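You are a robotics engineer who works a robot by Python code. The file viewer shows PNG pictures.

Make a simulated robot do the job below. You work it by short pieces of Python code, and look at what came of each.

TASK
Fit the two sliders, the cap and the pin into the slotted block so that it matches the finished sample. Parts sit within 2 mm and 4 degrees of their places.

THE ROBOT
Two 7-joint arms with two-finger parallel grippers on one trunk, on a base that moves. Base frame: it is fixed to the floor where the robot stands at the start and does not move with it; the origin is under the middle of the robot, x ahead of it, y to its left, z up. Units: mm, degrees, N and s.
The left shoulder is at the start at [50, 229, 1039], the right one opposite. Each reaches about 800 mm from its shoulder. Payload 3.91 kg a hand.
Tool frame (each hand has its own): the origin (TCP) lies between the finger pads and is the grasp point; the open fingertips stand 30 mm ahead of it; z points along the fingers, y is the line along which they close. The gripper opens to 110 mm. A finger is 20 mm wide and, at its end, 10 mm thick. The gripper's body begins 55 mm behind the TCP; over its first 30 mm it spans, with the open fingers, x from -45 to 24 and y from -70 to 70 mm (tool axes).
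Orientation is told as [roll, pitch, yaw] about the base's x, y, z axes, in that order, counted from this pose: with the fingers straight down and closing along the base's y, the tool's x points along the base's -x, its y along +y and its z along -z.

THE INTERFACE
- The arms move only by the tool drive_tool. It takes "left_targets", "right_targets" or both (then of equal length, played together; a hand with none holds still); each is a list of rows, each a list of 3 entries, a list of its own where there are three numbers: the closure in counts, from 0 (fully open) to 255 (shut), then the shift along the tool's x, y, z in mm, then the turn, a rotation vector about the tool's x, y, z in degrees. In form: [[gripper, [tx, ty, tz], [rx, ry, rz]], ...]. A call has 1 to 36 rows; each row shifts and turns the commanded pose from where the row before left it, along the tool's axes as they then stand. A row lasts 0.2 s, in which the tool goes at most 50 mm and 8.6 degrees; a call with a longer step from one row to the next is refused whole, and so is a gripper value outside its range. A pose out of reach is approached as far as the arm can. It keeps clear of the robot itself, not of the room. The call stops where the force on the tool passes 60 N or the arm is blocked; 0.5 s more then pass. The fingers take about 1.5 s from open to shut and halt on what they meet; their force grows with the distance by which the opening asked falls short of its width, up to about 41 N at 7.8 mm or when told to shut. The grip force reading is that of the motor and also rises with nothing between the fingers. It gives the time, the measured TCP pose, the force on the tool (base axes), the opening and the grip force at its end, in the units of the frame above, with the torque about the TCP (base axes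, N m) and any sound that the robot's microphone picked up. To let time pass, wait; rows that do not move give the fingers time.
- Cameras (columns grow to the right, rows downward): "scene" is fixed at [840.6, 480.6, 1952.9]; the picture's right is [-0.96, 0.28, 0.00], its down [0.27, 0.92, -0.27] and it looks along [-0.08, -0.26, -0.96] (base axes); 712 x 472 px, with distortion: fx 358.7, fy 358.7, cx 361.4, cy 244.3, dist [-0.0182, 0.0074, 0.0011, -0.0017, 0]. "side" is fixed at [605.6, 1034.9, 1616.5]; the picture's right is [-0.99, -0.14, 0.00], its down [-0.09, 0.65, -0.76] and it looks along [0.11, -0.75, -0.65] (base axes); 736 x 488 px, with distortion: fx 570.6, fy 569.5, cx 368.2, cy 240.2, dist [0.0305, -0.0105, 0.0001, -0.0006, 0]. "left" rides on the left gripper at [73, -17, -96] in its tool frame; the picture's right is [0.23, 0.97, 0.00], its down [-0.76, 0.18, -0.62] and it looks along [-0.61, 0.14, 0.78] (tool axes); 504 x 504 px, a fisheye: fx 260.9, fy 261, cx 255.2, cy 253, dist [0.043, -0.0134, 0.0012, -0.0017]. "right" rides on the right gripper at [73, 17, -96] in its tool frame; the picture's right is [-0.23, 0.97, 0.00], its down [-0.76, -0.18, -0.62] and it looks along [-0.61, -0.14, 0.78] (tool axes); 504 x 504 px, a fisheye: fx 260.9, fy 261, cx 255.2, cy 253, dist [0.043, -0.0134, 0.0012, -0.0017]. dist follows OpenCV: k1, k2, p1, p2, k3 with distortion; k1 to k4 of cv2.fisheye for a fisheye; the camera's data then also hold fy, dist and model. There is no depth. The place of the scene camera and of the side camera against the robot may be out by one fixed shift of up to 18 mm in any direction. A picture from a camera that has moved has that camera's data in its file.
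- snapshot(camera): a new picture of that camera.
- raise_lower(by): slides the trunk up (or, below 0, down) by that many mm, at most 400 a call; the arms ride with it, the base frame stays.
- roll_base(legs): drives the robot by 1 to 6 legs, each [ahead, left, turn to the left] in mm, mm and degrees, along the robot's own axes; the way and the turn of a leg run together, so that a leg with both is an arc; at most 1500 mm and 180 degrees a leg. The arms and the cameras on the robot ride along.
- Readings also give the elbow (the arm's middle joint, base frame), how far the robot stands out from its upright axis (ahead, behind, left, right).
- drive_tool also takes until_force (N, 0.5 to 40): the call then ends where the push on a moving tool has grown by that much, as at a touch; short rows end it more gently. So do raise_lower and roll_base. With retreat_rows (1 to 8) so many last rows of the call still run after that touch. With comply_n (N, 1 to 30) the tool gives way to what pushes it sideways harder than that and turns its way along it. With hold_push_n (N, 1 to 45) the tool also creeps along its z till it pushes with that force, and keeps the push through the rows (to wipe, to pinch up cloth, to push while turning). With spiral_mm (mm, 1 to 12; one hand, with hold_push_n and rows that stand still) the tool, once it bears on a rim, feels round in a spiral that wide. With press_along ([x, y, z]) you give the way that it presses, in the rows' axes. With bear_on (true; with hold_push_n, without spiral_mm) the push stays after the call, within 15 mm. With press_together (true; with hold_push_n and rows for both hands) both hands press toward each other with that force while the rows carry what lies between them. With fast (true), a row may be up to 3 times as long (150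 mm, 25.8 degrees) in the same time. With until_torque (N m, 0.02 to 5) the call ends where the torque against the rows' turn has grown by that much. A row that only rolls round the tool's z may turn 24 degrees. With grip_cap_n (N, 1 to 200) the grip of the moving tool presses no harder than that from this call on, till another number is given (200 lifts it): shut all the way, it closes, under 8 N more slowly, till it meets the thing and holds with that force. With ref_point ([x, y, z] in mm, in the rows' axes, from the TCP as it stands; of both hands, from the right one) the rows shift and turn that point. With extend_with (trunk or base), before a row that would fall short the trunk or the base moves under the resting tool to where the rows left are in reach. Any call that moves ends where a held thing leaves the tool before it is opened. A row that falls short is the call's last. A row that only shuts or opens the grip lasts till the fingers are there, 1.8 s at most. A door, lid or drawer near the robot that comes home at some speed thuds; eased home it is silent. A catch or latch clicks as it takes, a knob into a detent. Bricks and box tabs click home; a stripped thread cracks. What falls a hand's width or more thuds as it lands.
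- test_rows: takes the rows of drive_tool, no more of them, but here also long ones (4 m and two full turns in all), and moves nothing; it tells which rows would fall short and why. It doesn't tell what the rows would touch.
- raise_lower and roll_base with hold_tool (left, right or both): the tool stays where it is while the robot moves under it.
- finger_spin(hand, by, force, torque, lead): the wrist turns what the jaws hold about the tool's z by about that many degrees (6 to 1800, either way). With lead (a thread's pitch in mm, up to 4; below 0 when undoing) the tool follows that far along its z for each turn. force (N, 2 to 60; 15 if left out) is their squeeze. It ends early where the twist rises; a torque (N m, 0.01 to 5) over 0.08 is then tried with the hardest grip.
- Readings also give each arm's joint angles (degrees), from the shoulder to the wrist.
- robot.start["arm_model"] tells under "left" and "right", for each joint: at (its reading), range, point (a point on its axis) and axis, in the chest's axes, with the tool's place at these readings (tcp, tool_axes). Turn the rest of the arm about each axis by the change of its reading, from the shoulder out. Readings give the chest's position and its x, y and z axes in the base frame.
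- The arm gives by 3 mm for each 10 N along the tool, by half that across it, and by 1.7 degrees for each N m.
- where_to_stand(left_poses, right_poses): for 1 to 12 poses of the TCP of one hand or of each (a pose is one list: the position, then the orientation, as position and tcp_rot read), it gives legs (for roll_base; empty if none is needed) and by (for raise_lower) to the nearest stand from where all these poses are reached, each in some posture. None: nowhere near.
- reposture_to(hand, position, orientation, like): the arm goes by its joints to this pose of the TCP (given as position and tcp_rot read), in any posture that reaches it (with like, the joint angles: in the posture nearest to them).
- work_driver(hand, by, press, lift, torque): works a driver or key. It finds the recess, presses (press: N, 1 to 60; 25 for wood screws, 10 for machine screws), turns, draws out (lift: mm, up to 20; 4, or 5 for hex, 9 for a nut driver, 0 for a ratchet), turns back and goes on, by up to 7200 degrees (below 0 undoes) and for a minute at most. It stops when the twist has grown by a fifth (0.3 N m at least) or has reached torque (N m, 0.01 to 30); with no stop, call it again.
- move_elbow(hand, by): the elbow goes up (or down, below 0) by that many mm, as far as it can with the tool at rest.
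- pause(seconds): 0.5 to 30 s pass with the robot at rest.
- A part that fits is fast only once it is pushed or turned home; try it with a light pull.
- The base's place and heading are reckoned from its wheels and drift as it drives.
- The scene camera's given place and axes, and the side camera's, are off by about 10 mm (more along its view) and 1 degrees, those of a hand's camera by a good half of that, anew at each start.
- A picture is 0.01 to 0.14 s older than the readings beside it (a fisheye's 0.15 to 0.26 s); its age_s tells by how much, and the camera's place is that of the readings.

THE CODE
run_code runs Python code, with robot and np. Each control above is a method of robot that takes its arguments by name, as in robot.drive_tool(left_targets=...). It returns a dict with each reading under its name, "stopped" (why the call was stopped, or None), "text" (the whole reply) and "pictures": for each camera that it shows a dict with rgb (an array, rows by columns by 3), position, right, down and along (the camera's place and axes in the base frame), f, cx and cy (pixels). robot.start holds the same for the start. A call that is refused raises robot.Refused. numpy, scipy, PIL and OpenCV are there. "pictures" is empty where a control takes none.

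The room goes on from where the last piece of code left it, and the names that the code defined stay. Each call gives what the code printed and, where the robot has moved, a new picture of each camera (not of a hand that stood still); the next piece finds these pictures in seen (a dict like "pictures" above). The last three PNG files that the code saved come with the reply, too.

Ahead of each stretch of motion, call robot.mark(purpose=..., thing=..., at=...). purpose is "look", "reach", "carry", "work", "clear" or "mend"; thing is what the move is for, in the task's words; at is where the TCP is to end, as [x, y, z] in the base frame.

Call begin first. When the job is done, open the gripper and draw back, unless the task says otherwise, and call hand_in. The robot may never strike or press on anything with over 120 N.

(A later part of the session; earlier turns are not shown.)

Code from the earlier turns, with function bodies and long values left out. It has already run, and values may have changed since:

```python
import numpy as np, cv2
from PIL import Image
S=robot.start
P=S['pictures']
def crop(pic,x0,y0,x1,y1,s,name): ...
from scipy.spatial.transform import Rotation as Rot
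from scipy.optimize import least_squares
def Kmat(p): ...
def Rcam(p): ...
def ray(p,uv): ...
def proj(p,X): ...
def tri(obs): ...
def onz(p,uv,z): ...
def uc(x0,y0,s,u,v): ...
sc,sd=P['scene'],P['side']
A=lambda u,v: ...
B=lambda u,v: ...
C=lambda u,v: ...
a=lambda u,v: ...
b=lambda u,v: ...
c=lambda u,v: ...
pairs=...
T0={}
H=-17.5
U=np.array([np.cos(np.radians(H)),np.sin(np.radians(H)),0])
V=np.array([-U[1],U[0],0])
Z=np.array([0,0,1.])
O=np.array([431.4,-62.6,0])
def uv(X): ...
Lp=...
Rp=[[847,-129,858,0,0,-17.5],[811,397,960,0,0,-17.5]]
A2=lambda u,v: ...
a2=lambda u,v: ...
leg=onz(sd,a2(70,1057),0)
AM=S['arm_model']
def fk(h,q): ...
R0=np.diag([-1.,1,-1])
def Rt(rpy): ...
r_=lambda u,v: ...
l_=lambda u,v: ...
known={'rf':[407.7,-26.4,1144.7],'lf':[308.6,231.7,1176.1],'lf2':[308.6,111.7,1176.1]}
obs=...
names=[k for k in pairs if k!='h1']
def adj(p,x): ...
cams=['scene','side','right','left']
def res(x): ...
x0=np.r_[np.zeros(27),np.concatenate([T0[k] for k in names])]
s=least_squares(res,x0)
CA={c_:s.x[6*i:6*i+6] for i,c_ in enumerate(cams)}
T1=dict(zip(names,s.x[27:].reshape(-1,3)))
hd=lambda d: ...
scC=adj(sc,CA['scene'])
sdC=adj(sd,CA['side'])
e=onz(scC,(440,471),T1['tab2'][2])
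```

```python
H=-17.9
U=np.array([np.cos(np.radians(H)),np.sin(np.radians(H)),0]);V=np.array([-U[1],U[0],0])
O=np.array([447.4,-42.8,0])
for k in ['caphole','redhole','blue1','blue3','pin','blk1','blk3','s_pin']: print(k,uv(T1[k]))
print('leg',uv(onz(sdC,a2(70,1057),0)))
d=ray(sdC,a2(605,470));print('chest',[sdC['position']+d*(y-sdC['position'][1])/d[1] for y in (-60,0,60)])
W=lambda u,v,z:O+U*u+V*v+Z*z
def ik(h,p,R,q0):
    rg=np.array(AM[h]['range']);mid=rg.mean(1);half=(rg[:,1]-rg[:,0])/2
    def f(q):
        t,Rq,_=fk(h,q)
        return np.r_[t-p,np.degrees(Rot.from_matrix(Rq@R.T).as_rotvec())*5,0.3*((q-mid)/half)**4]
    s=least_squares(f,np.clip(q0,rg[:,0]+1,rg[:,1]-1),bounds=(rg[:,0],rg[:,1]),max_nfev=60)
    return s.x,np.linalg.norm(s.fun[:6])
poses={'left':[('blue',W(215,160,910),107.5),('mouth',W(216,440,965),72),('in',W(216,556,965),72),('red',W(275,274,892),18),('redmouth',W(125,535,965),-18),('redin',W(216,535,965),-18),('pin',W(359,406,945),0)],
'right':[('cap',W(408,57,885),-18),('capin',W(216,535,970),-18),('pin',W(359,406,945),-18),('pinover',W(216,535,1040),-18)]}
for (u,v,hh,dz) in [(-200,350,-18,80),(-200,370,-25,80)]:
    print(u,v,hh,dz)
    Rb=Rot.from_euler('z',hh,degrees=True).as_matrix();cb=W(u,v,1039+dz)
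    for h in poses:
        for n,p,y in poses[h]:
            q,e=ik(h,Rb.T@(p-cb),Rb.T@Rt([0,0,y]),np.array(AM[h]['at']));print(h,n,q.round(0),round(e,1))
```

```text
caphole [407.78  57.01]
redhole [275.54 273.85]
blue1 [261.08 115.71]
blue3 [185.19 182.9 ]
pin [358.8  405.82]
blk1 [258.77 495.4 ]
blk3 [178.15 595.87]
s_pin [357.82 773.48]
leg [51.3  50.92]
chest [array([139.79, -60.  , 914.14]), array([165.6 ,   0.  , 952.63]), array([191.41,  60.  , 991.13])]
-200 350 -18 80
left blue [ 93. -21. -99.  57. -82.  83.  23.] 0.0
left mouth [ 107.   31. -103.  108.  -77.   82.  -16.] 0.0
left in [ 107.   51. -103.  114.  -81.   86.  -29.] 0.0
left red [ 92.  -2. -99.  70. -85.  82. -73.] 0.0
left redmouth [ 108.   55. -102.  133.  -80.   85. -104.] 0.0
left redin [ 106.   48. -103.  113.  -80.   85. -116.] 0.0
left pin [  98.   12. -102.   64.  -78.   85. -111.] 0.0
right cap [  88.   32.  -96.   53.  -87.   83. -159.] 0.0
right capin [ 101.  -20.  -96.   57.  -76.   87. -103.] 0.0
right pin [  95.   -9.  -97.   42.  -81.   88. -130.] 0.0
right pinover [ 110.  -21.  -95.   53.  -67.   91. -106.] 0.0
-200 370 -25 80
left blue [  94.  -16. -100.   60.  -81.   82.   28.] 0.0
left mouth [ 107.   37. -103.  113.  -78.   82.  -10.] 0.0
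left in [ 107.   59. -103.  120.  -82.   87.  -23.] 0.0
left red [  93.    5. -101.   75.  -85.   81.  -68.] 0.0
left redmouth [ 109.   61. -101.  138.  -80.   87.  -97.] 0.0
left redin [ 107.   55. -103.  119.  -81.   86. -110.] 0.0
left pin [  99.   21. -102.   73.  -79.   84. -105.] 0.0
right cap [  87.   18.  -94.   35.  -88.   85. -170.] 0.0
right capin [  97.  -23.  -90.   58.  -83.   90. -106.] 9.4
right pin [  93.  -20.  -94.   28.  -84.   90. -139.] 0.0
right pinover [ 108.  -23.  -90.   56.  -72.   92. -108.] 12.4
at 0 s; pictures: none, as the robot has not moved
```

```python
print([onz(scC,A2(412,480),z) for z in (850,900,950,1000)])
tg=W(-200,350,0);th=np.radians(H+0.2)
d=tg[:2]-np.array([-1.3,-0.9]);an=-th/2+np.radians(0.2)
al=np.array([[np.cos(an),-np.sin(an)],[np.sin(an),np.cos(an)]])@d/(np.sin(th/2)/(th/2))
print(tg,al)
robot.mark(purpose='reach',thing='blue slider',at=[float(x) for x in W(109,522,1206)])
o=robot.roll_base(legs=[[float(al[0]),float(al[1]),float(np.degrees(th))]]);print(o['text'])
```

```text
[array([ 78.59, -88.9 , 850.  ]), array([113.18, -62.82, 900.  ]), array([147.76, -36.75, 950.  ]), array([ 182.34,  -10.67, 1000.  ])]
[364.66 351.73   0.  ] [307.15 407.42]
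t: 4.1
left_position: [713.3, 418.3, 1206.2]
left_tcp_rot: [-0.1, 0.0, -18.0]
left_contact_force: [-0.6, 0.5, 0.2]
left_ft_torque: [-0.03, -0.02, 0.0]
left_finger_gap: 110.1
left_grasp_force: 0.0
left_joint angles: [148.2, 38.4, -95.6, 94.0, -39.5, 115.2, -114.6]
left_elbow: [667.7, 678.4, 1255.3]
right_position: [726.5, 141.2, 1176.7]
right_tcp_rot: [0.0, 0.0, -18.1]
right_contact_force: [0.6, -0.2, 0.3]
right_ft_torque: [0.0, -0.01, 0.01]
right_finger_gap: 109.9
right_grasp_force: 0.1
right_joint angles: [129.3, 21.0, -85.1, 76.3, -56.0, 115.2, -115.3]
right_elbow: [528.8, -39.9, 1229.4]
trunk travel left (down, up): [-259.0, 244.0]
robot x, y, heading: [367.1, 350.6, -18.0]
stands out: [453.0, 295.0, 471.0, 386.0]
chest position: [365.5, 349.7, 1038.6]
chest axes: [[0.9509, -0.3094, -0.0001], [0.3094, 0.9509, -0.0004], [0.0002, 0.0003, 1.0]]
at 4 s; pictures: scene, right, left, side
```

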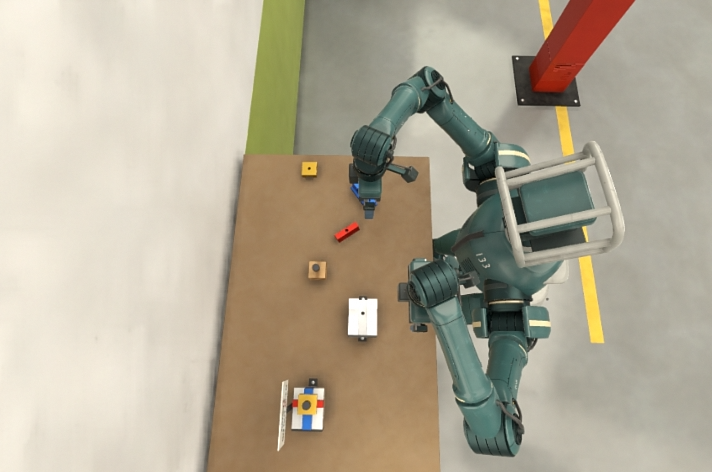

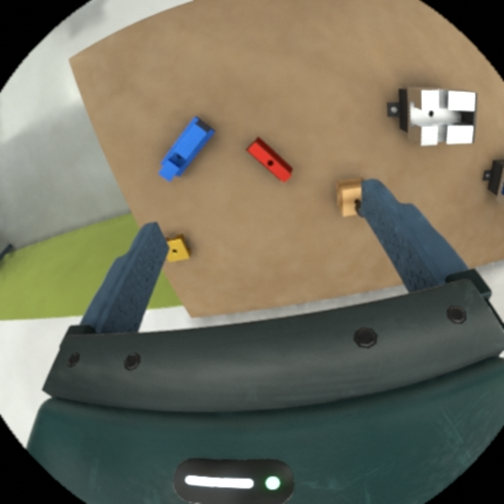

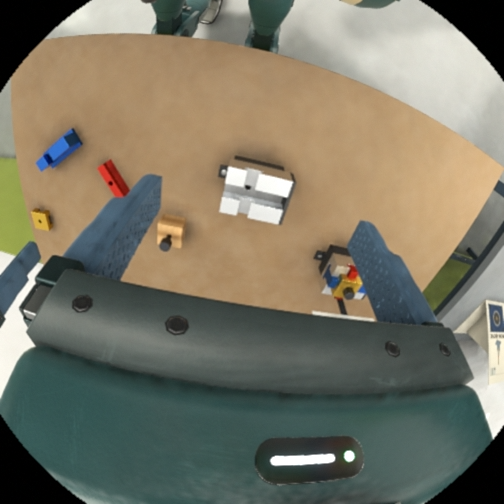

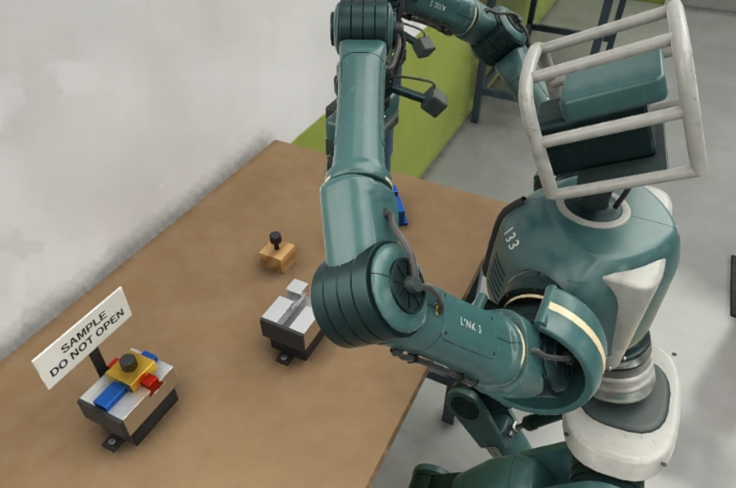

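```python
LOG=[]
def keep(tag,o,pics): LOG.append((tag,{k:v for k,v in o.items() if k!='pictures'},dict(pics)))
keep('start',S,P);keep('stand',o,seen)
print(o['pictures'].keys())
P1=dict(seen)
crop(P1['left'],205,145,310,235,10,'a.png')
crop(P1['right'],378,75,490,160,10,'b.png')
crop(P1['right'],145,105,305,195,7,'c.png')
```

```text
dict_keys([])
at 4 s; pictures: a.png, b.png, c.png
```

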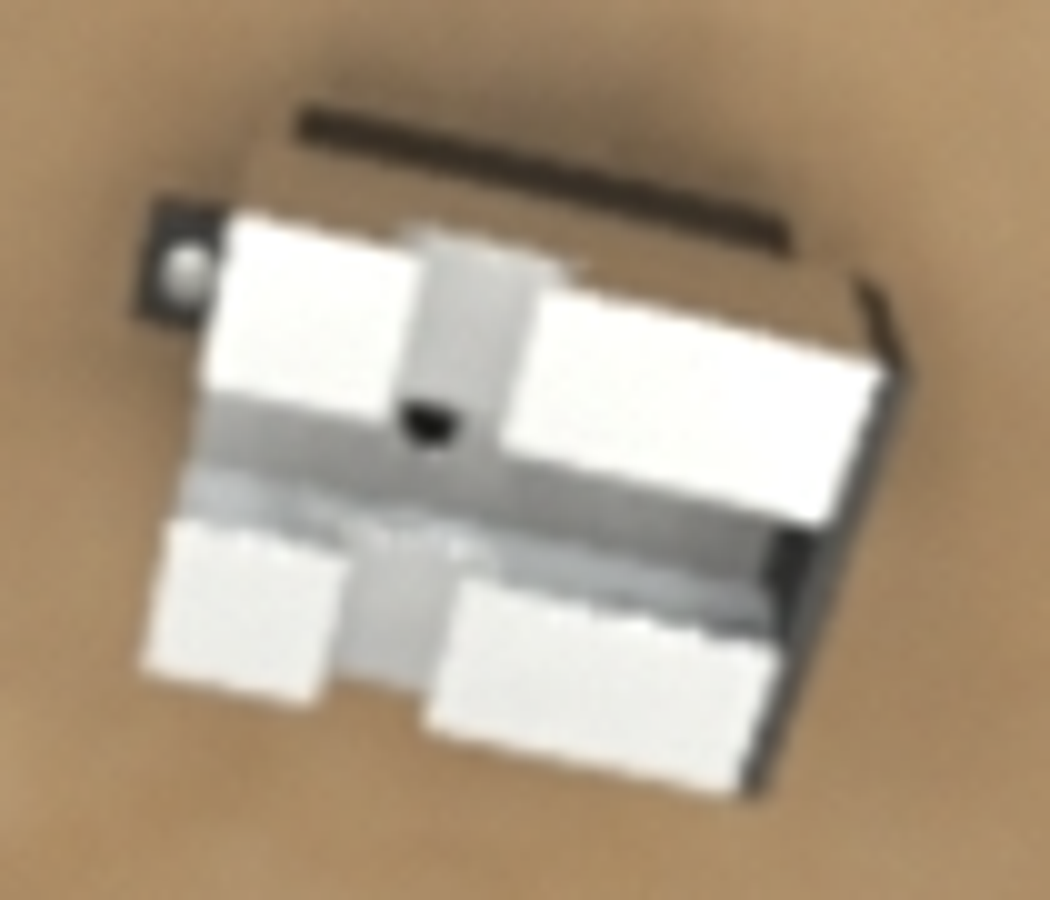

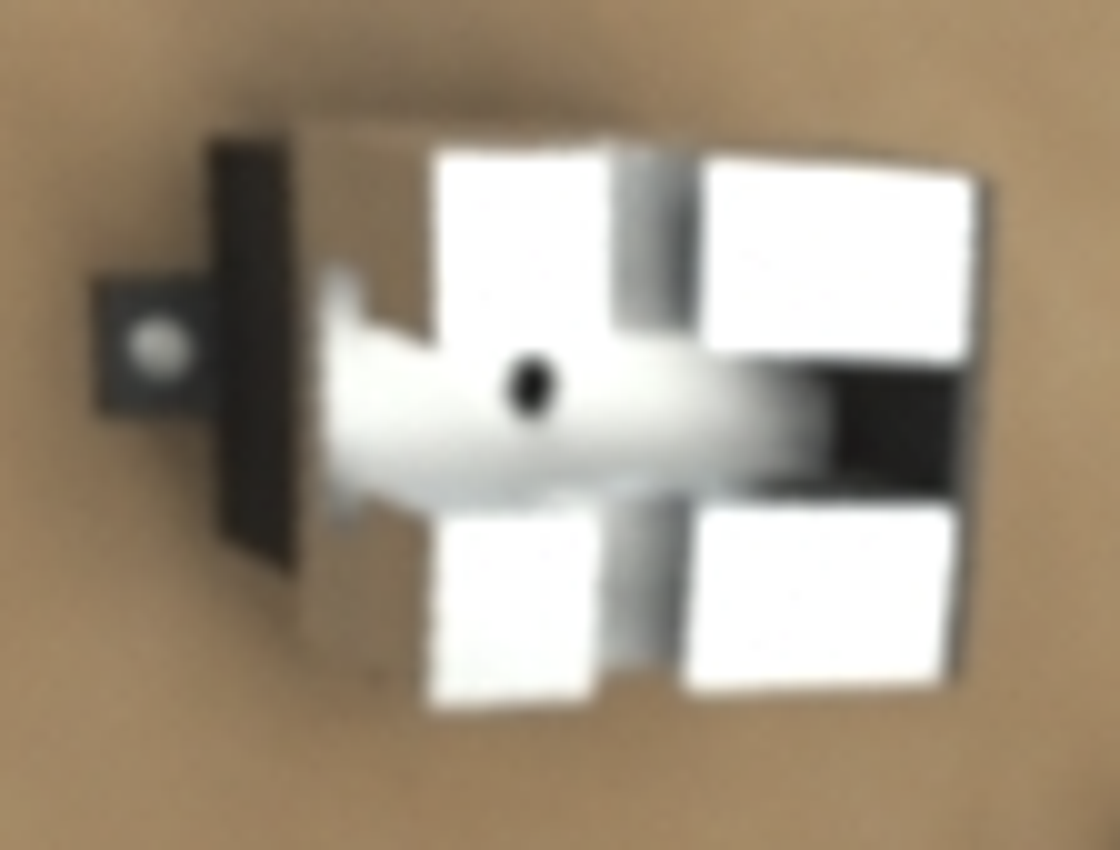

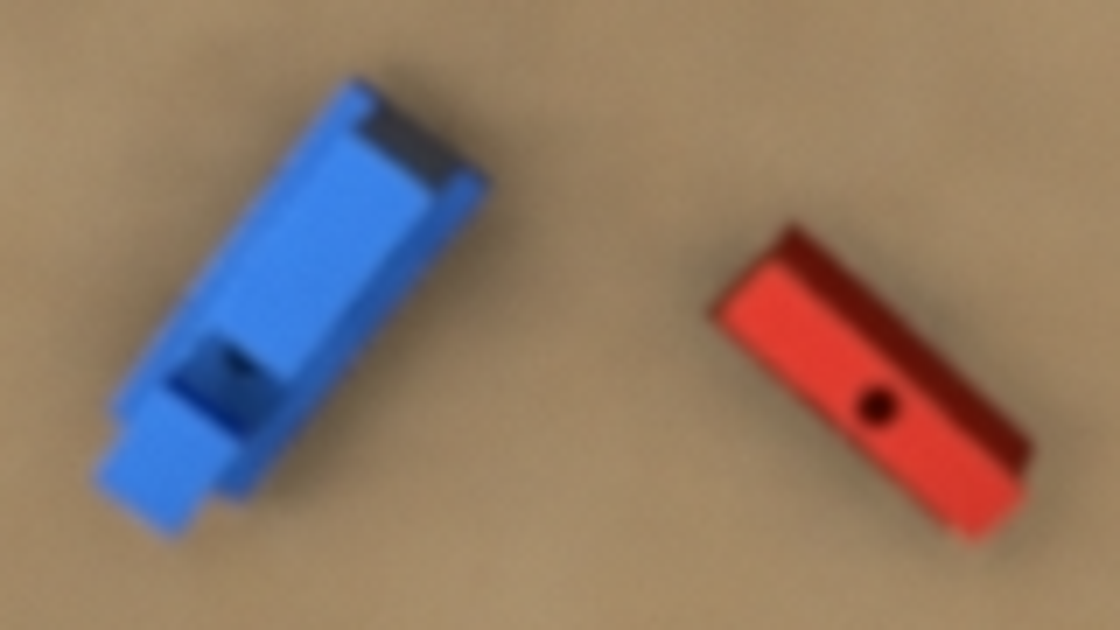

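```python
for tag,o_,pc in LOG:
    for h in ['left','right']:
        R=Rt(o_[h+'_tcp_rot']);print(tag,h,R.T@(pc[h]['position']-np.array(o_[h+'_position'])),np.round(R.T@Rcam(pc[h]),4).ravel().tolist())
crop(P1['left'],20,115,200,265,6,'a.png')
crop(P1['left'],305,235,385,315,12,'b.png')
crop(P1['right'],150,220,210,280,12,'c.png')
```

```text
start left [ 72.43 -19.04 -95.97] [0.2259, -0.7612, -0.6079, 0.9742, 0.1772, 0.14, 0.0011, -0.6238, 0.7816]
start right [ 72.47  17.8  -95.27] [-0.2265, -0.7605, -0.6086, 0.974, -0.1764, -0.142, 0.0007, -0.6249, 0.7807]
stand left [ 72.46 -18.56 -96.67] [0.2283, -0.7634, -0.6042, 0.9736, 0.1781, 0.1429, -0.0015, -0.6209, 0.7839]
stand right [ 72.6   17.41 -93.3 ] [-0.2263, -0.7619, -0.6068, 0.9741, -0.1763, -0.1419, 0.0011, -0.6232, 0.7821]
at 4 s; pictures: a.png, b.png, c.png
```

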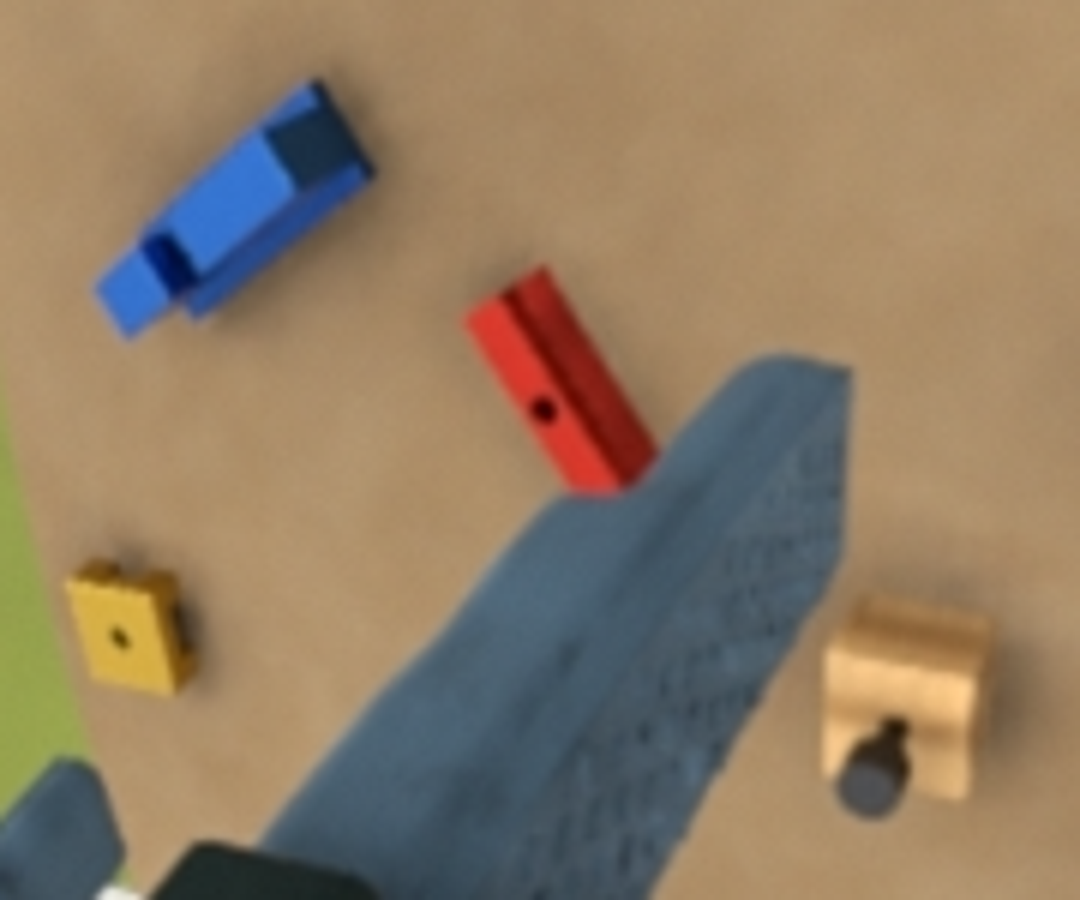

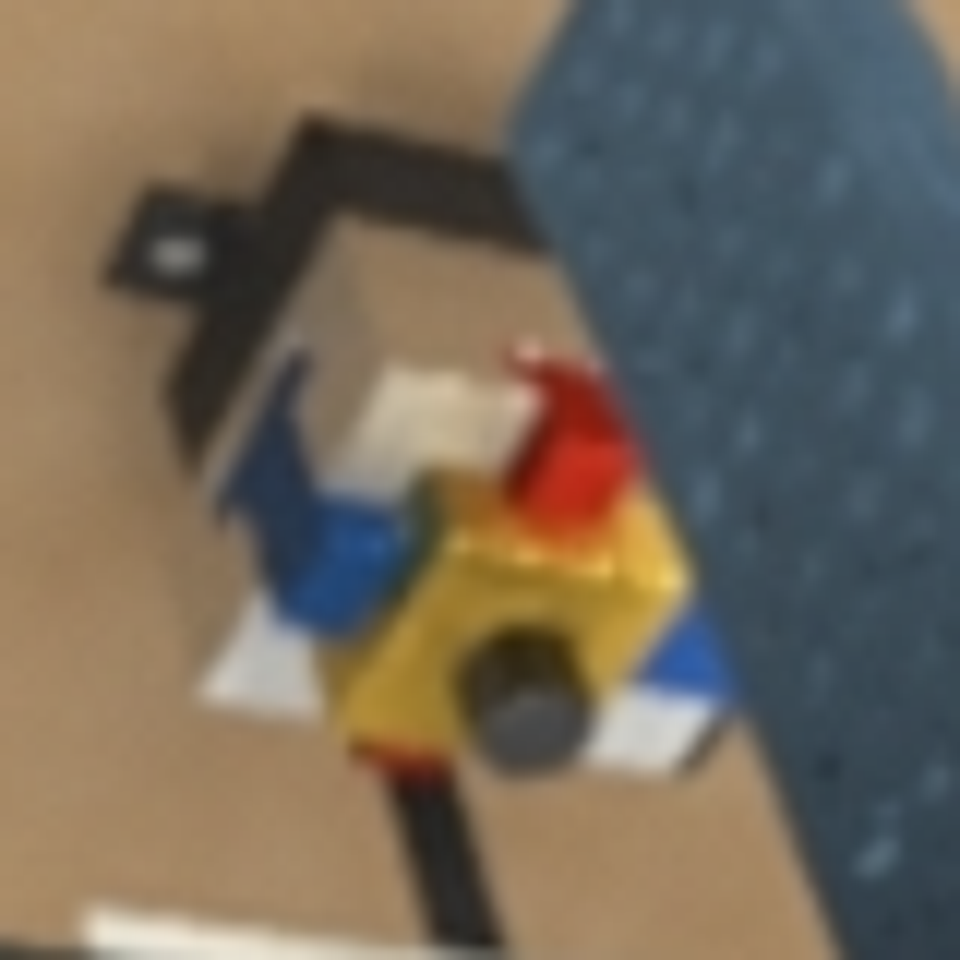

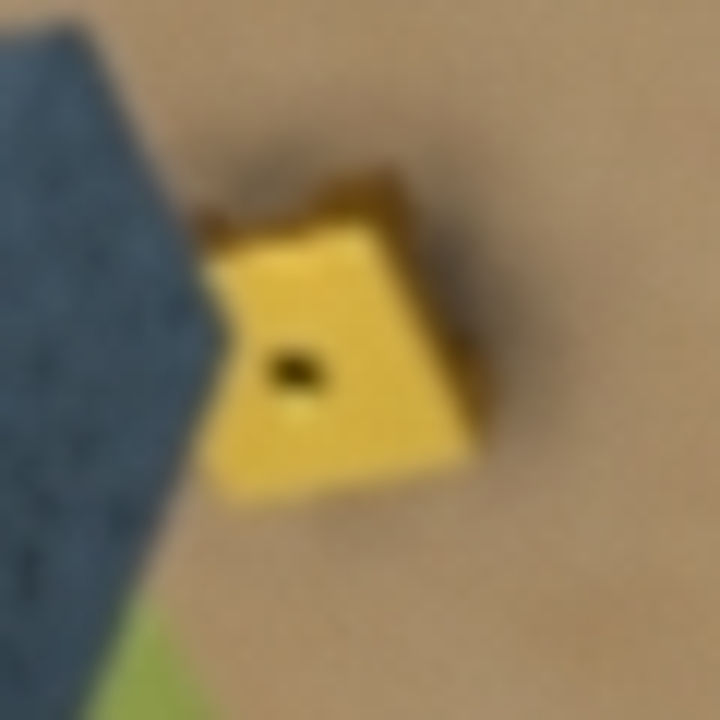

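```python
from scipy.spatial import ConvexHull
from scipy import ndimage as ndi
PR={}  # name -> [value, prior mean, sigma]
def par(n,v,sg,val=None):
    v=np.atleast_1d(np.array(v,float));PR[n]=[v.copy() if val is None else np.atleast_1d(np.array(val,float)),v.copy(),np.ones(len(v))*np.array(sg,float)]
def vals(): return {k:(v[0][0] if len(v[0])==1 else v[0]) for k,v in PR.items()}
par('zt',850,20)
for n,v in dict(a=40,y0=-40,y1=60,sw=12.5,dw=10,D=30,tw=19,th=8,dd=10,db=15,bh=80,by0=-40,by1=60,bw=11.5,bH=41,bf=18,bfh=7,nw=10,nz=20,nb=15,rl=40,rw=9,rH=20,rb=14,rd=10,cs=24,cH=19,c1=12.5,c2=10,ch=11,pr=10,pz=75,ph=16).items(): par(n,v,3)
par('blk',[820,399,-17.9],[20,20,5]);par('blue',[708,22,17.5],[20,20,5]);par('red',[794,132,18],[20,20,5]);par('cap',[853,-114,-18],[20,20,5]);par('pin',[913,233,0],[20,20,1e-3])
par('scene',np.zeros(6),[15,15,15,1,1,1],CA['scene']);par('side',np.zeros(6),[15,15,15,1,1,1],CA['side'])
par('left',np.zeros(6),[3.5,3.5,4.5,.4,.4,.4]);par('right',np.zeros(6),[3.5,3.5,4.5,.4,.4,.4])
def rv(r): return cv2.Rodrigues(np.radians(np.array(r,float)))[0]
def Rz(a): return rv([0,0,a])
VIEW={}
def addview(name,cam,pic,o=None,state=None):
    VIEW[name]=dict(cam=cam,pic=pic,R=Rcam(pic),o=o,state=dict(state or STATE))
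    if cam in('left','right'): par('n_'+name,np.zeros(6),[.4,.4,.4,.08,.08,.08])
STATE={'blk':'blk','blue':'blue','red':'red','cap':'cap','pin':'pin'}
def campose(g,name):
    v=VIEW[name];x=g[v['cam']]
    if v['cam'] in('scene','side'): return rv(x[3:])@v['R'],v['pic']['position']+x[:3]
    n=g['n_'+name];R=rv(n[3:])@v['R']
    return R@rv(x[3:]),v['pic']['position']+n[:3]+R@x[:3]
def campic(g,name):
    R,t=campose(g,name);q=dict(VIEW[name]['pic']);q['position']=t;q['right'],q['down'],q['along']=R.T;return q
def objpose(g,ob,name):
    k=VIEW[name]['state'][ob] if name in VIEW else STATE[ob]
    if callable(k): return k(g,name)
    x=g[k];return Rz(x[2]),np.array([x[0],x[1],g['zt']+(g['bh'] if ob=='blk' else 0)])
_cc={}
def pt(g,e):
    if e not in _cc:_cc[e]=compile(e,'','eval')
    return np.array(eval(_cc[e],{},g),float)
PO=[];EO={}
def camray(name,uv_): return ray(VIEW[name]['pic'],uv_)@VIEW[name]['R']
def addp(name,ob,L,f,sg=0.6):
    for e,u in L.items(): PO.append((name,ob,e,camray(name,f(*u)),sg))
def view_res(g,name):
    R,t=campose(g,name);f=VIEW[name]['pic']['f'];r=[];c={}
    def oc(ob):
        if ob not in c:
            Ro,to=objpose(g,ob,name);c[ob]=(R.T@Ro,R.T@(to-t))
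        return c[ob]
    for n,ob,e,d,sg in PO:
        if n!=name:continue
        M,b_=oc(ob);X=M@pt(g,e)+b_;r.append((X/np.linalg.norm(X)-d)*f/sg)
    for ob,e0,e1,d,sg in EO.get(name,[]):
        M,b_=oc(ob);p=M@pt(g,e0)+b_;q=M@pt(g,e1)+b_
        n=np.array([p[1]*q[2]-p[2]*q[1],p[2]*q[0]-p[0]*q[2],p[0]*q[1]-p[1]*q[0]])
        r.append(d@n*(f/sg/np.sqrt(n@n)))
    return np.concatenate(r) if r else np.zeros(0)
EXTRA=[]
def solve(it=6,free=None,views=None):
    global COV,IDX
    keys=[k for k in PR if free is None or k in free];IDX={};n=0
    for k in keys: IDX[k]=slice(n,n+len(PR[k][0]));n+=len(PR[k][0])
    for _ in range(it):
        g=vals();Hh=np.zeros((n,n));bb=np.zeros(n);cost={}
        for k in keys:
            w=1/PR[k][2]**2;i=np.arange(n)[IDX[k]];Hh[i,i]+=w;bb[i]+=w*(PR[k][0]-PR[k][1])
        fs=[(nm,(lambda g,nm=nm:view_res(g,nm))) for nm in (views or VIEW)]+[('x%d'%i,f) for i,f in enumerate(EXTRA)]
        for nm,f in fs:
            class Tr(dict):
                used=set()
                def __getitem__(s_,k): s_.used.add(k);return dict.__getitem__(s_,k)
            r0=np.atleast_1d(f(Tr(g)))
            if not len(r0):continue
            J=np.zeros((len(r0),n))
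            for k in keys:
                if k not in Tr.used:continue
                for j in range(len(PR[k][0])):
                    g2=dict(g);v=PR[k][0].copy();v[j]+=1e-3;g2[k]=v[0] if len(v)==1 else v
                    J[:,IDX[k].start+j]=(f(g2)-r0)/1e-3
            w=1/(1+(r0/2)**2) if nm in VIEW else np.ones(len(r0))
            Hh+=J.T@(J*w[:,None]);bb+=J.T@(w*r0);cost[nm]=(len(r0),round(float(np.sqrt(np.mean(r0**2))),2))
        dx=-np.linalg.solve(Hh,bb)
        for k in keys: PR[k][0]=PR[k][0]+dx[IDX[k]]
    COV=np.linalg.inv(Hh);return cost
def show(keys=None):
    sd_=np.sqrt(np.diag(COV));l=''
    for k in keys or IDX:
        if k not in IDX: continue
        if len(PR[k][0])==1:l+='%s %.2f(%.2f)  '%(k,PR[k][0][0],sd_[IDX[k]][0])
        else: print(k,PR[k][0],sd_[IDX[k]])
    print(l)
addview('sc0','scene',P['scene']);addview('sd0','side',P['side']);addview('L1','left',P1['left'],LOG[1][1]);addview('R1','right',P1['right'],LOG[1][1])
m={'caphole':('cap','0,0,cH'),'cap1':('cap','cs,-cs,cH'),'cap2':('cap','-cs,-cs,cH'),'cap3':('cap','-cs,cs,cH'),'cap4':('cap','cs,cs,cH'),'redhole':('red','0,0,rH'),'red1':('red','rl,-rw,rH'),'red2':('red','-rl,-rw,rH'),'red3':('red','-rl,rw,rH'),'red4':('red','rl,rw,rH'),'redb4':('red','rl,rb,0'),'redb3':('red','-rl,rb,0'),'blue1':('blue','bw,by0,bH'),'blue2':('blue','-bw,by0,bH'),'blue3':('blue','-bw,by1,bH'),'blue4':('blue','bw,by1,bH'),'blueb4':('blue','bf,by1,0'),'pin':('pin','0,0,pz'),'blk1':('blk','a,y0,0'),'blk2':('blk','-a,y0,0'),'blk3':('blk','-a,y1,0'),'blk4':('blk','a,y1,0')}
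I=lambda u,v:(u,v)
for k,(ob,e) in m.items():
    addp('sc0',ob,{e:pairs[k][0]},I);addp('sd0',ob,{e:pairs[k][1]},I)
addp('sc0','blk',{'0,0,-D':(678,632)},B,.25)
addp('L1','blk',{'-a,y0,0':(232,215),'-a,-dw,0':(425,264),'-a,dw,0':(541,290),'-a,y1,0':(886,372),'-sw,y0,0':(203,385),'-sw,-dw,0':(388,420),'-sw,dw,0':(498,445),'-sw,y1,0':(826,526),'sw,y0,0':(170,520),'sw,-dw,0':(350,560),'sw,dw,0':(458,580),'sw,y1,0':(780,650),'a,y0,0':(142,670),'a,-dw,0':(314,706),'a,dw,0':(423,730),'a,y1,0':(733,797)},lambda u,v:uc(205,145,10,u,v))
addp('R1','blk',{'-a,y0,0':(435,151),'-a,-dw,0':(611,154),'-a,dw,0':(705,158),'-a,y1,0':(975,177),'-sw,y0,0':(437,350),'-sw,dw,0':(703,352),'-sw,y1,0':(965,360),'sw,y0,0':(437,515),'sw,-dw,0':(602,510),'sw,dw,0':(697,507),'sw,y1,0':(955,508),'a,y0,0':(430,710),'a,-dw,0':(590,700),'a,dw,0':(686,690),'a,y1,0':(943,680),'0,0,-D':(531,386),'-tw,y0,-D':(325,268),'tw,y0,-D':(328,520)},lambda u,v:uc(378,75,10,u,v))
f=lambda u,v:uc(145,105,7,u,v)
addp('R1','blue',{'-bw,by1,bH':(352,130),'bw,by1,bH':(438,197),'-bw,by0,bH':(93,480),'bw,by0,bH':(175,542),'-bw,nw,bH':(217,330),'bw,nw,bH':(297,385),'-bw,-nw,bH':(163,385),'bw,-nw,bH':(243,442),'-bf,by1,0':(357,73),'bf,by1,0':(495,180)},f)
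addp('R1','red',{'-rl,-rw,rH':(716,313),'-rl,rw,rH':(773,258),'rl,rw,rH':(1027,492),'rl,-rw,rH':(973,545),'0,0,rH':(877,406),'-rl,rb,0':(793,222),'rl,rb,0':(1037,445)},f)
addp('R1','cap',{'0,0,cH':(296,372),'-cs,cs,cH':(372,218),'cs,cs,cH':(482,462),'cs,-cs,cH':(228,510)},lambda u,v:uc(150,220,12,u,v))
f=lambda u,v:uc(20,115,6,u,v)
addp('L1','blue',{'-bw,by1,bH':(262,128),'bw,by1,bH':(299,190),'-bw,by0,bH':(95,290),'bw,by0,bH':(129,341),'-bf,by1,0':(320,78),'bf,by1,0':(377,173)},f)
addp('L1','red',{'-rl,-rw,rH':(465,319),'-rl,rw,rH':(500,295),'0,0,rH':(544,410),'-rl,rb,0':(545,264)},f)
addp('L1','cap',{'0,0,cH':(120,637),'-cs,cs,cH':(152,590),'cs,cs,cH':(176,695),'cs,-cs,cH':(90,683),'-cs,-cs,cH':(66,581)},f)
addp('L1','pin',{'0,0,pz':(869,788)},f)
print(solve());show()
```

```text
{'sc0': (69, 0.26), 'sd0': (66, 0.29), 'L1': (96, 0.36), 'R1': (117, 0.43)}
blk [817.41 395.2  -18.57] [3.29 2.85 0.33]
blue [702.52  19.99  17.29] [3.23 4.08 0.4 ]
red [788.09 132.29  16.24] [3.31 3.35 0.52]
cap [ 843.62 -113.78  -17.64] [3.97 5.4  0.82]
pin [908.54 230.62   0.  ] [3.95 3.3  0.  ]
scene [-0.28  1.28 -3.78 -0.27 -0.32 -1.17] [9.4  8.6  8.4  0.49 0.51 0.28]
side [11.56  3.65  8.83 -0.47 -0.18 -0.51] [6.03 7.58 7.   0.27 0.35 0.28]
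left [-0.23  1.33 -0.38 -0.23  0.11 -0.23] [2.69 2.68 3.15 0.28 0.26 0.24]
right [-0.1  -1.41  1.1   0.2   0.25 -0.1 ] [2.79 2.67 3.17 0.28 0.27 0.25]
n_L1 [ 0.01 -0.    0.01 -0.   -0.01  0.01] [0.4  0.4  0.4  0.08 0.08 0.08]
n_R1 [-0.01  0.   -0.02  0.01  0.    0.01] [0.4  0.4  0.4  0.08 0.08 0.08]
zt 853.99(5.27)  a 39.99(0.45)  y0 -38.08(0.55)  y1 62.40(0.75)  sw 11.92(0.29)  dw 8.89(0.29)  D 31.28(1.13)  tw 19.30(0.72)  th 8.00(3.00)  dd 10.00(3.00)  db 15.00(3.00)  bh 79.79(1.57)  by0 -38.34(0.93)  by1 61.19(0.94)  bw 11.26(0.29)  bH 39.66(1.09)  bf 19.31(0.54)  bfh 7.00(3.00)  nw 9.05(0.57)  nz 20.00(3.00)  nb 15.00(3.00)  rl 39.74(0.47)  rw 8.77(0.39)  rH 20.03(1.07)  rb 15.25(0.78)  rd 10.00(3.00)  cs 24.34(0.43)  cH 18.28(1.72)  c1 12.50(3.00)  c2 10.00(3.00)  ch 11.00(3.00)  pr 10.00(3.00)  pz 74.83(1.97)  ph 16.00(3.00)
at 4 s; pictures: none, as the robot has not moved
```

```python
from scipy.interpolate import PchipInterpolator
H=-18.5
def BF(x,y,z):
    g=vals();R,t=objpose(g,'blk',None);return R@np.array([x,y,z],float)+t
def OF(ob,x,y,z):
    g=vals();R,t=objpose(g,ob,None);return R@np.array([x,y,z],float)+t
CMD={h:[np.array(o[h+'_position'],float),Rt(o[h+'_tcp_rot']),0] for h in('left','right')}
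def plan(h,wps,n=None,vmax=42,wmax=8,start=None):
    p0,R0_,g0=start or CMD[h]
    ps=[p0]+[np.array(w[0],float) for w in wps]
    e0=Rot.from_matrix(R0_@R0.T).as_euler('xyz',degrees=True)
    es=[e0]+[np.array([0,0,w[1]],float) if np.isscalar(w[1]) else np.array(w[1],float) for w in wps]
    gs=[g0]
    for w in wps: gs.append(w[2] if len(w)>2 else gs[-1])
    Y=np.c_[np.array(ps),np.array(es),gs]
    s=np.r_[0,np.cumsum([max(np.linalg.norm(Y[i+1,:3]-Y[i,:3])/vmax,np.linalg.norm(Y[i+1,3:6]-Y[i,3:6])/wmax,1e-3) for i in range(len(Y)-1)])]
    F=PchipInterpolator(s,Y);N=n or max(1,int(np.ceil(s[-1]*1.3)))
    while True:
        t=np.linspace(0,1,N+1);tt=0.5*t+0.5*(3*t**2-2*t**3);Q=F(tt*s[-1]);rows=[];p,R=p0,R0_
        for q in Q[1:]:
            Rn=Rt(q[3:6]);rows.append([int(round(q[6])),(R.T@(q[:3]-p)).tolist(),np.degrees(Rot.from_matrix(R.T@Rn).as_rotvec()).tolist()]);p,R=q[:3],Rn
        if n or all(np.linalg.norm(r[1])<49.5 and np.linalg.norm(r[2])<8.5 for r in rows):break
        N+=1
    return rows,[p,R,rows[-1][0]]
def both(left=None,right=None,n=None,vmax=42):
    Wp={h:w for h,w in(('left',left),('right',right)) if w}
    N=n or max(len(plan(h,w,vmax=vmax)[0]) for h,w in Wp.items())
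    pl={h:plan(h,w,N) for h,w in Wp.items()}
    return {h+'_targets':v[0] for h,v in pl.items()},{h:v[1] for h,v in pl.items()}
def test(left=None,right=None,n=None):
    kw,_=both(left,right,n);print(len(list(kw.values())[0]),robot.test_rows(**kw)['text'])
def brief(o,hs=('left','right')):
    print('t',o['t'],'stopped',o['stopped'],'chest z',o['chest position'][2])
    for h in hs: print(h,o[h+'_position'],o[h+'_tcp_rot'],'F',o[h+'_contact_force'],'T',o[h+'_ft_torque'],'gap',o[h+'_finger_gap'],o[h+'_grasp_force'],o[h+'_joint angles'])
    for l in o['text'].split('\n'):
        if not l.startswith(('t:','left_','right_','trunk','robot x','stands','chest')) or 'mean' in l:print(l)
def go(left=None,right=None,n=None,vmax=42,**k):
    global o
    kw,end=both(left,right,n,vmax);o=robot.drive_tool(**kw,**k)
    for h,e in end.items():
        CMD[h]=e if not o['stopped'] else [np.array(o[h+'_position'],float),Rt(o[h+'_tcp_rot']),e[2]]
        print('aim',h,e[0])
    brief(o,end);return o
def mark(p,t,at): robot.mark(purpose=p,thing=t,at=[float(x) for x in at])
def cnt(gap): return int(round(255*(1-gap/110)))
wl=[(BF(-15,-110,75),71.5,cnt(70))];wr=[(OF('cap',-25,0,165),-18,cnt(85))]
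test(wl,wr)
test(wl+[(OF('blue',0,22,120),107.3),(OF('blue',0,22,62),107.3)],wr)
```

```text
15 every row is in reach
26 every row is in reach
at 4 s; pictures: scene, side
```

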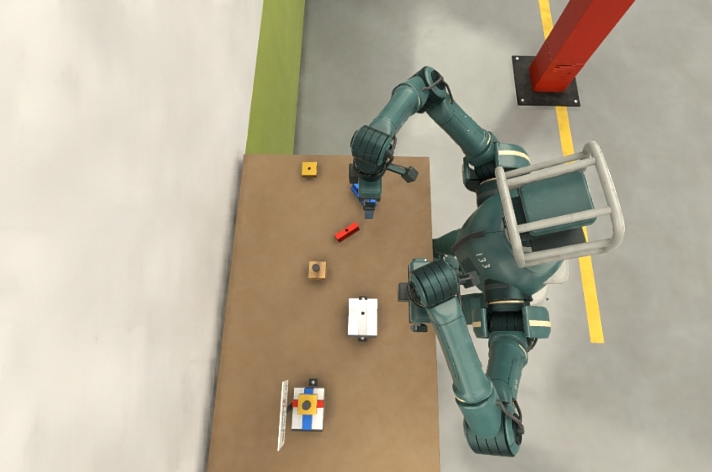

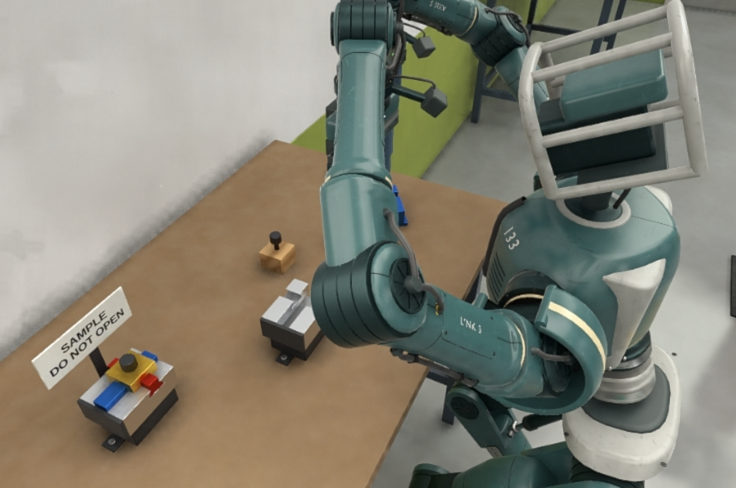

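```python
wl=[(BF(-10,-100,62),71.5,cnt(80))];wr=[(OF('cap',-15,-65,205),-25,cnt(85))]
mark('reach','blue slider',OF('blue',0,22,62))
go(wl,wr)
```

```text
aim left [776.09 303.59 995.77]
aim right [ 809.63 -171.18 1058.99]
t 7.7 stopped None chest z 1038.7
left [775.8, 303.0, 996.1] [0.1, 0.1, 71.6] F [-0.1, -0.2, -0.7] T [0.01, 0.02, 0.01] gap 79.0 0.1 [140.0, 21.8, -123.8, 103.0, -45.9, 73.9, -30.1]
right [811.2, -173.0, 1057.9] [0.1, 0.0, -24.9] F [-0.8, -0.2, -0.4] T [-0.03, -0.01, -0.04] gap 85.3 0.1 [118.9, 30.7, -112.7, 38.9, -68.9, 104.7, -167.0]
left joints allow a turn about the tool's z of: [160.0, -220.0]
right joints allow a turn about the tool's z of: [340.0, 0.0]
at 8 s; pictures: scene, right, left, side
```

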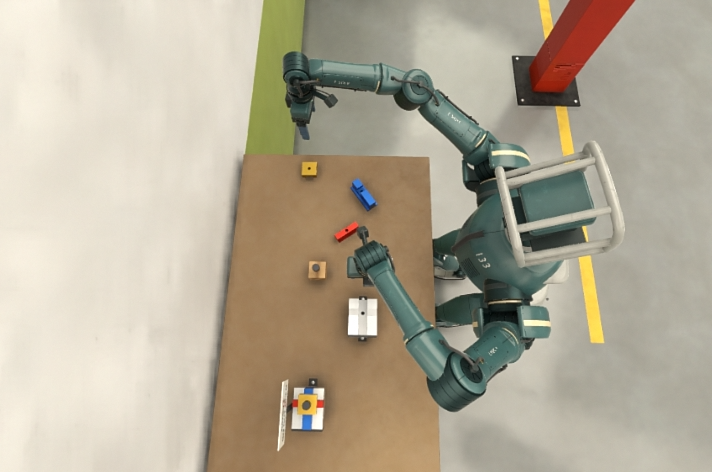

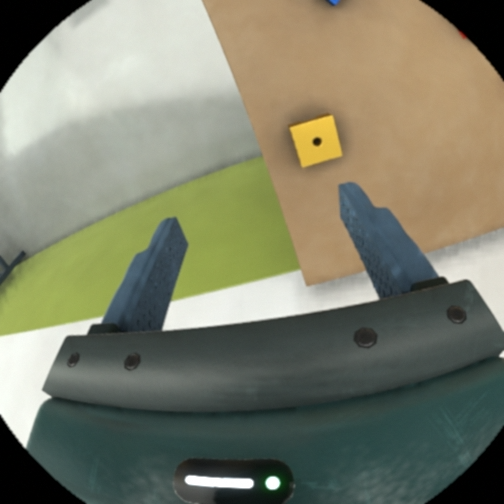

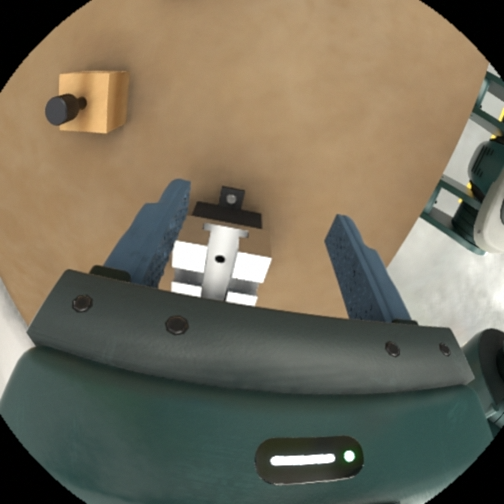

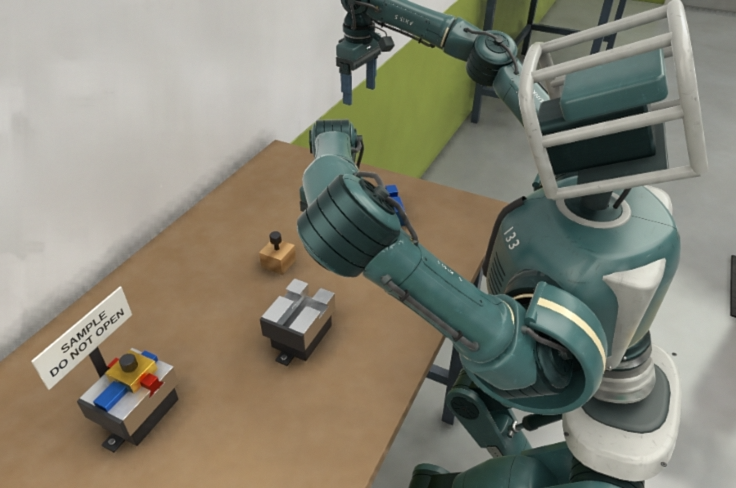

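```python
keep('m1',o,seen);addview('L2','left',seen['left'],o);addview('R2','right',seen['right'],o)
def loop(pts,closed=True): return [(pts[i],pts[(i+1)%len(pts)]) for i in range(len(pts)-(0 if closed else 1))]
def box(xs,ys,zs): return ['%s,%s,%s'%(x,y,z) for x in xs for y in ys for z in zs]
def rect(xs,ys,z): return loop(['%s,%s,%s'%(x,y,z) for x,y in[(xs[0],ys[0]),(xs[1],ys[0]),(xs[1],ys[1]),(xs[0],ys[1])]])
ED={};PC={}
e=[];pc=[box(['-a','a'],['y0','y1'],['-42','-D']),box(['-a','a'],['y1','y1+4'],['-42','0'])]
for s_ in '-+':
    for ys in(['y0','-dw'],['dw','y1']): e+=rect([s_+'a',s_+'sw'],ys,'0')
    e+=loop([s_+'sw,y0,0',s_+'sw,y0,th-D',s_+'tw,y0,th-D',s_+'tw,y0,-D'],False)
    e+=loop([s_+'a,-dw,0',s_+'a,-db,-dd',s_+'a,db,-dd',s_+'a,dw,0'],False)
    xs=[s_+'a',s_+'sw']
    pc+=[box([s_+'a',s_+'tw'],['y0','y1'],['-D-1','th-D+1']),box(xs,['y0','y1'],['th-D','-dd']),box(xs,['y0','-dw'],['0'])+box(xs,['y0','-db'],['-dd','-dd-1']),box(xs,['y1','dw'],['0'])+box(xs,['y1','db'],['-dd','-dd-1'])]
e+=[('-tw,y0,-D','tw,y0,-D')];ED['blk']=e;PC['blk']=pc
e=rect(['-bw','bw'],['by0','-nw'],'bH')+rect(['-bw','bw'],['nw','by1'],'bH')+rect(['-bf','bf'],['by0','by1'],'0')
for s_ in '-+':
    for y in('by0','by1'): e+=loop([s_+'bw,%s,bH'%y,s_+'bw,%s,bfh'%y,s_+'bf,%s,bfh'%y,s_+'bf,%s,0'%y],False)
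    e+=[(s_+'bf,by0,bfh',s_+'bf,by1,bfh')]
xs=['-bw','bw']
ED['blue']=e;PC['blue']=[box(['-bf','bf'],['by0','by1'],['0','bfh']),box(xs,['by0','by1'],['0','nz']),box(xs,['by0','-nw'],['0','bH']),box(xs,['by1','nw'],['0','bH'])]
e=rect(['-rl','rl'],['-rw','rw'],'rH')+rect(['-rl','rl'],['-rb','rb'],'0')
for s_ in '-+':
    for x in('-rl','rl'): e+=loop([x+','+s_+'rw,rH',x+','+s_+'rw,rd',x+','+s_+'rb,0'],False)
    e+=[('-rl,'+s_+'rw,rd','rl,'+s_+'rw,rd')]
xs=['-rl','rl'];ED['red']=e;PC['red']=[box(xs,['-rw','rw'],['0','rH']),box(xs,['-rb','rb'],['0'])+box(xs,['-rw','rw'],['rd'])]
e=rect(['-cs','cs'],['-cs','cs'],'cH');pc=[box(['-cs','cs'],['-cs','cs'],['ch','cH'])]
for s1 in '-+':
    for s2 in '-+':
        e+=[(f'{s1}cs,{s2}cs,0',f'{s1}cs,{s2}cs,cH')]+loop([f'{s1}c1,{s2}cs,ch',f'{s1}c1,{s2}cs,0',f'{s1}cs,{s2}cs,0',f'{s1}cs,{s2}c2,0',f'{s1}cs,{s2}c2,ch'],False)
        pc+=[box([s1+'cs',s1+'c1'],[s2+'cs',s2+'c2'],['0','cH'])]
    e+=[(f'-c1,{s1}cs,ch',f'c1,{s1}cs,ch'),(f'{s1}cs,-c2,ch',f'{s1}cs,c2,ch')]
ED['cap']=e;PC['cap']=pc
CT={'left':(np.array([72.6,-17.3,-96]),np.array([[0.2265,-0.7615,-0.6072],[0.974,0.177,0.1415],[0,-0.6235,0.7818]])),'right':(np.array([72.6,17.3,-96]),np.array([[-0.2265,-0.7615,-0.6072],[0.974,-0.177,-0.1415],[0,-0.6235,0.7818]]))}
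for h in CT:
    u_,_,vt=np.linalg.svd(CT[h][1]);CT[h]=(CT[h][0],u_@vt)
def toolpose(g,name):
    v=VIEW[name];n=g['n_'+name];R=rv(n[3:])@v['R']@CT[v['cam']][1].T
    return R,v['pic']['position']+n[:3]-R@CT[v['cam']][0]
def occl(g,name):
    Hs=[]
    for ob in PC:
        if VIEW[name]['state'].get(ob) is None: continue
        R,t=objpose(g,ob,name)
        for p_ in PC[ob]: Hs.append(ConvexHull(np.array([R@pt(g,e)+t for e in p_])).equations)
    v=VIEW[name]
    if v['cam'] in CT:
        R,t=toolpose(g,name);gp=v['o'][v['cam']+'_finger_gap']/2
        bx=[([-47,28],[-120,120],[-85,-53])]
        for s_ in(-1,1): bx+=[([-13,13],[s_*(gp-1.5),s_*(gp+12)],[-55,33]),([-13,13],[s_*(gp-1.5),s_*(gp+19)],[-55,5])]
        for xs,ys,zs in bx: Hs.append(ConvexHull(np.array([R@np.array([x,y,z])+t for x in xs for y in ys for z in zs])).equations)
    return Hs
def visible(X,c,Hs):
    vis=np.ones(len(X),bool)
    for E in Hs:
        a_=X@E[:,:3].T+E[:,3]+0.1;b_=(c-X)@E[:,:3].T
        with np.errstate(all='ignore'): t=-a_/b_
        lo=np.where(b_<0,t,0).max(1);hi=np.where(b_>0,t,1).min(1)
        vis&=~(np.maximum(lo,0)<np.minimum(hi,1))
    return vis
def samples(g,name,obs_,step=1.0):
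    cp=campic(g,name);Hs=occl(g,name);out=[]
    for ob in obs_:
        R,t=objpose(g,ob,name)
        for e0,e1 in ED[ob]:
            p,q=R@pt(g,e0)+t,R@pt(g,e1)+t;L=np.linalg.norm(proj(cp,p)-proj(cp,q));n=max(3,int(L/step)+1)
            s=np.linspace(0,1,n);X=p+np.outer(s,q-p);u=proj(cp,X);tg=np.gradient(u,axis=0);tg/=np.linalg.norm(tg,axis=1)[:,None]+1e-12
            v=visible(X,cp['position'],Hs);out.append((ob,e0,e1,u[v],np.c_[-tg[:,1],tg[:,0]][v],(np.minimum(s,1-s)*L)[v]))
    return out
EP={}
def detect(name,obs_,rng=2.0,thr=7,skip=None,sg=0.35,near=2.2):
    g=vals();im=VIEW[name]['pic']['rgb'].astype(float);Sm=samples(g,name,obs_,1.5);Sd=samples(g,name,obs_,0.5)
    co=[ndi.spline_filter(im[:,:,i]) for i in range(3)]
    EO[name]=[e for e in EO.get(name,[]) if e[0] not in obs_];ts=np.arange(-rng-1,rng+1.01,0.125)
    for i,(ob,e0,e1,u,nr,de) in enumerate(Sm):
        oth=np.concatenate([s[3] for j,s in enumerate(Sd) if j!=i]);pts=[]
        for u_,n_,d_ in zip(u,nr,de):
            if d_<1.8 or np.min(np.linalg.norm(oth-u_,axis=1))<near or not(4<u_[0]<im.shape[1]-5 and 4<u_[1]<im.shape[0]-5):continue
            if skip and skip(ob,e0,e1,u_):continue
            pr=0
            for k in(-.6,0,.6):
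                Q=u_+np.outer(ts,n_)+k*np.array([n_[1],-n_[0]]);pr=pr+np.array([ndi.map_coordinates(c_,[Q[:,1],Q[:,0]],prefilter=False) for c_ in co]).T/3
            G=np.linalg.norm(ndi.gaussian_filter1d(pr,3,axis=0,order=1,mode='nearest'),axis=1)*8
            pk=[j for j in range(8,len(ts)-8) if G[j]>=G[j-1] and G[j]>G[j+1] and G[j]>thr]
            if not pk:continue
            j=max(pk,key=lambda j:G[j]*np.exp(-ts[j]**2/(2*(rng*.7)**2)))
            t=ts[j]+0.125*0.5*(G[j-1]-G[j+1])/(G[j-1]-2*G[j]+G[j+1]);pts.append(u_+t*n_)
        if len(pts)>=2: EO[name].append((ob,e0,e1,camray(name,np.array(pts)),sg*max(1,np.sqrt(len(pts)/12))))
def overlay(name,obs_,fn,bb=None,s=None,raw=False,pad=10):
    g=vals();Sm=samples(g,name,obs_,0.7);al=np.concatenate([x[3] for x in Sm])
    if bb is None: bb=[int(al[:,0].min()-pad),int(al[:,1].min()-pad),int(al[:,0].max()+pad),int(al[:,1].max()+pad)]
    s=s or max(2,int((800 if raw else 1100)/max(bb[2]-bb[0],bb[3]-bb[1])))
    im0=np.array(Image.fromarray(VIEW[name]['pic']['rgb']).crop(bb).resize(((bb[2]-bb[0])*s,(bb[3]-bb[1])*s),Image.BICUBIC));im=im0.copy()
    T=lambda u:tuple(int(round(x)) for x in((u-np.array(bb[:2])+.5)*s-.5))
    for u in al: cv2.circle(im,T(u),1,(0,255,0),-1)
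    for ob,e0,e1,d,sg in EO.get(name,[]):
        for u in proj(VIEW[name]['pic'],VIEW[name]['pic']['position']+d@VIEW[name]['R'].T): cv2.circle(im,T(u),2,(255,0,255),-1)
    Image.fromarray(np.hstack([im0,im]) if raw else im).save(fn);print(fn,name,bb,s)
overlay('L2',['blk'],'a.png',bb=[165,180,280,315],s=9);overlay('R2',['cap'],'b.png',raw=True)
crop(seen['left'],35,60,140,145,10,'c.png')
```

```text
a.png L2 [165, 180, 280, 315] 9
b.png R2 [275, 100, 351, 176] 10
at 8 s; pictures: a.png, b.png, c.png
```

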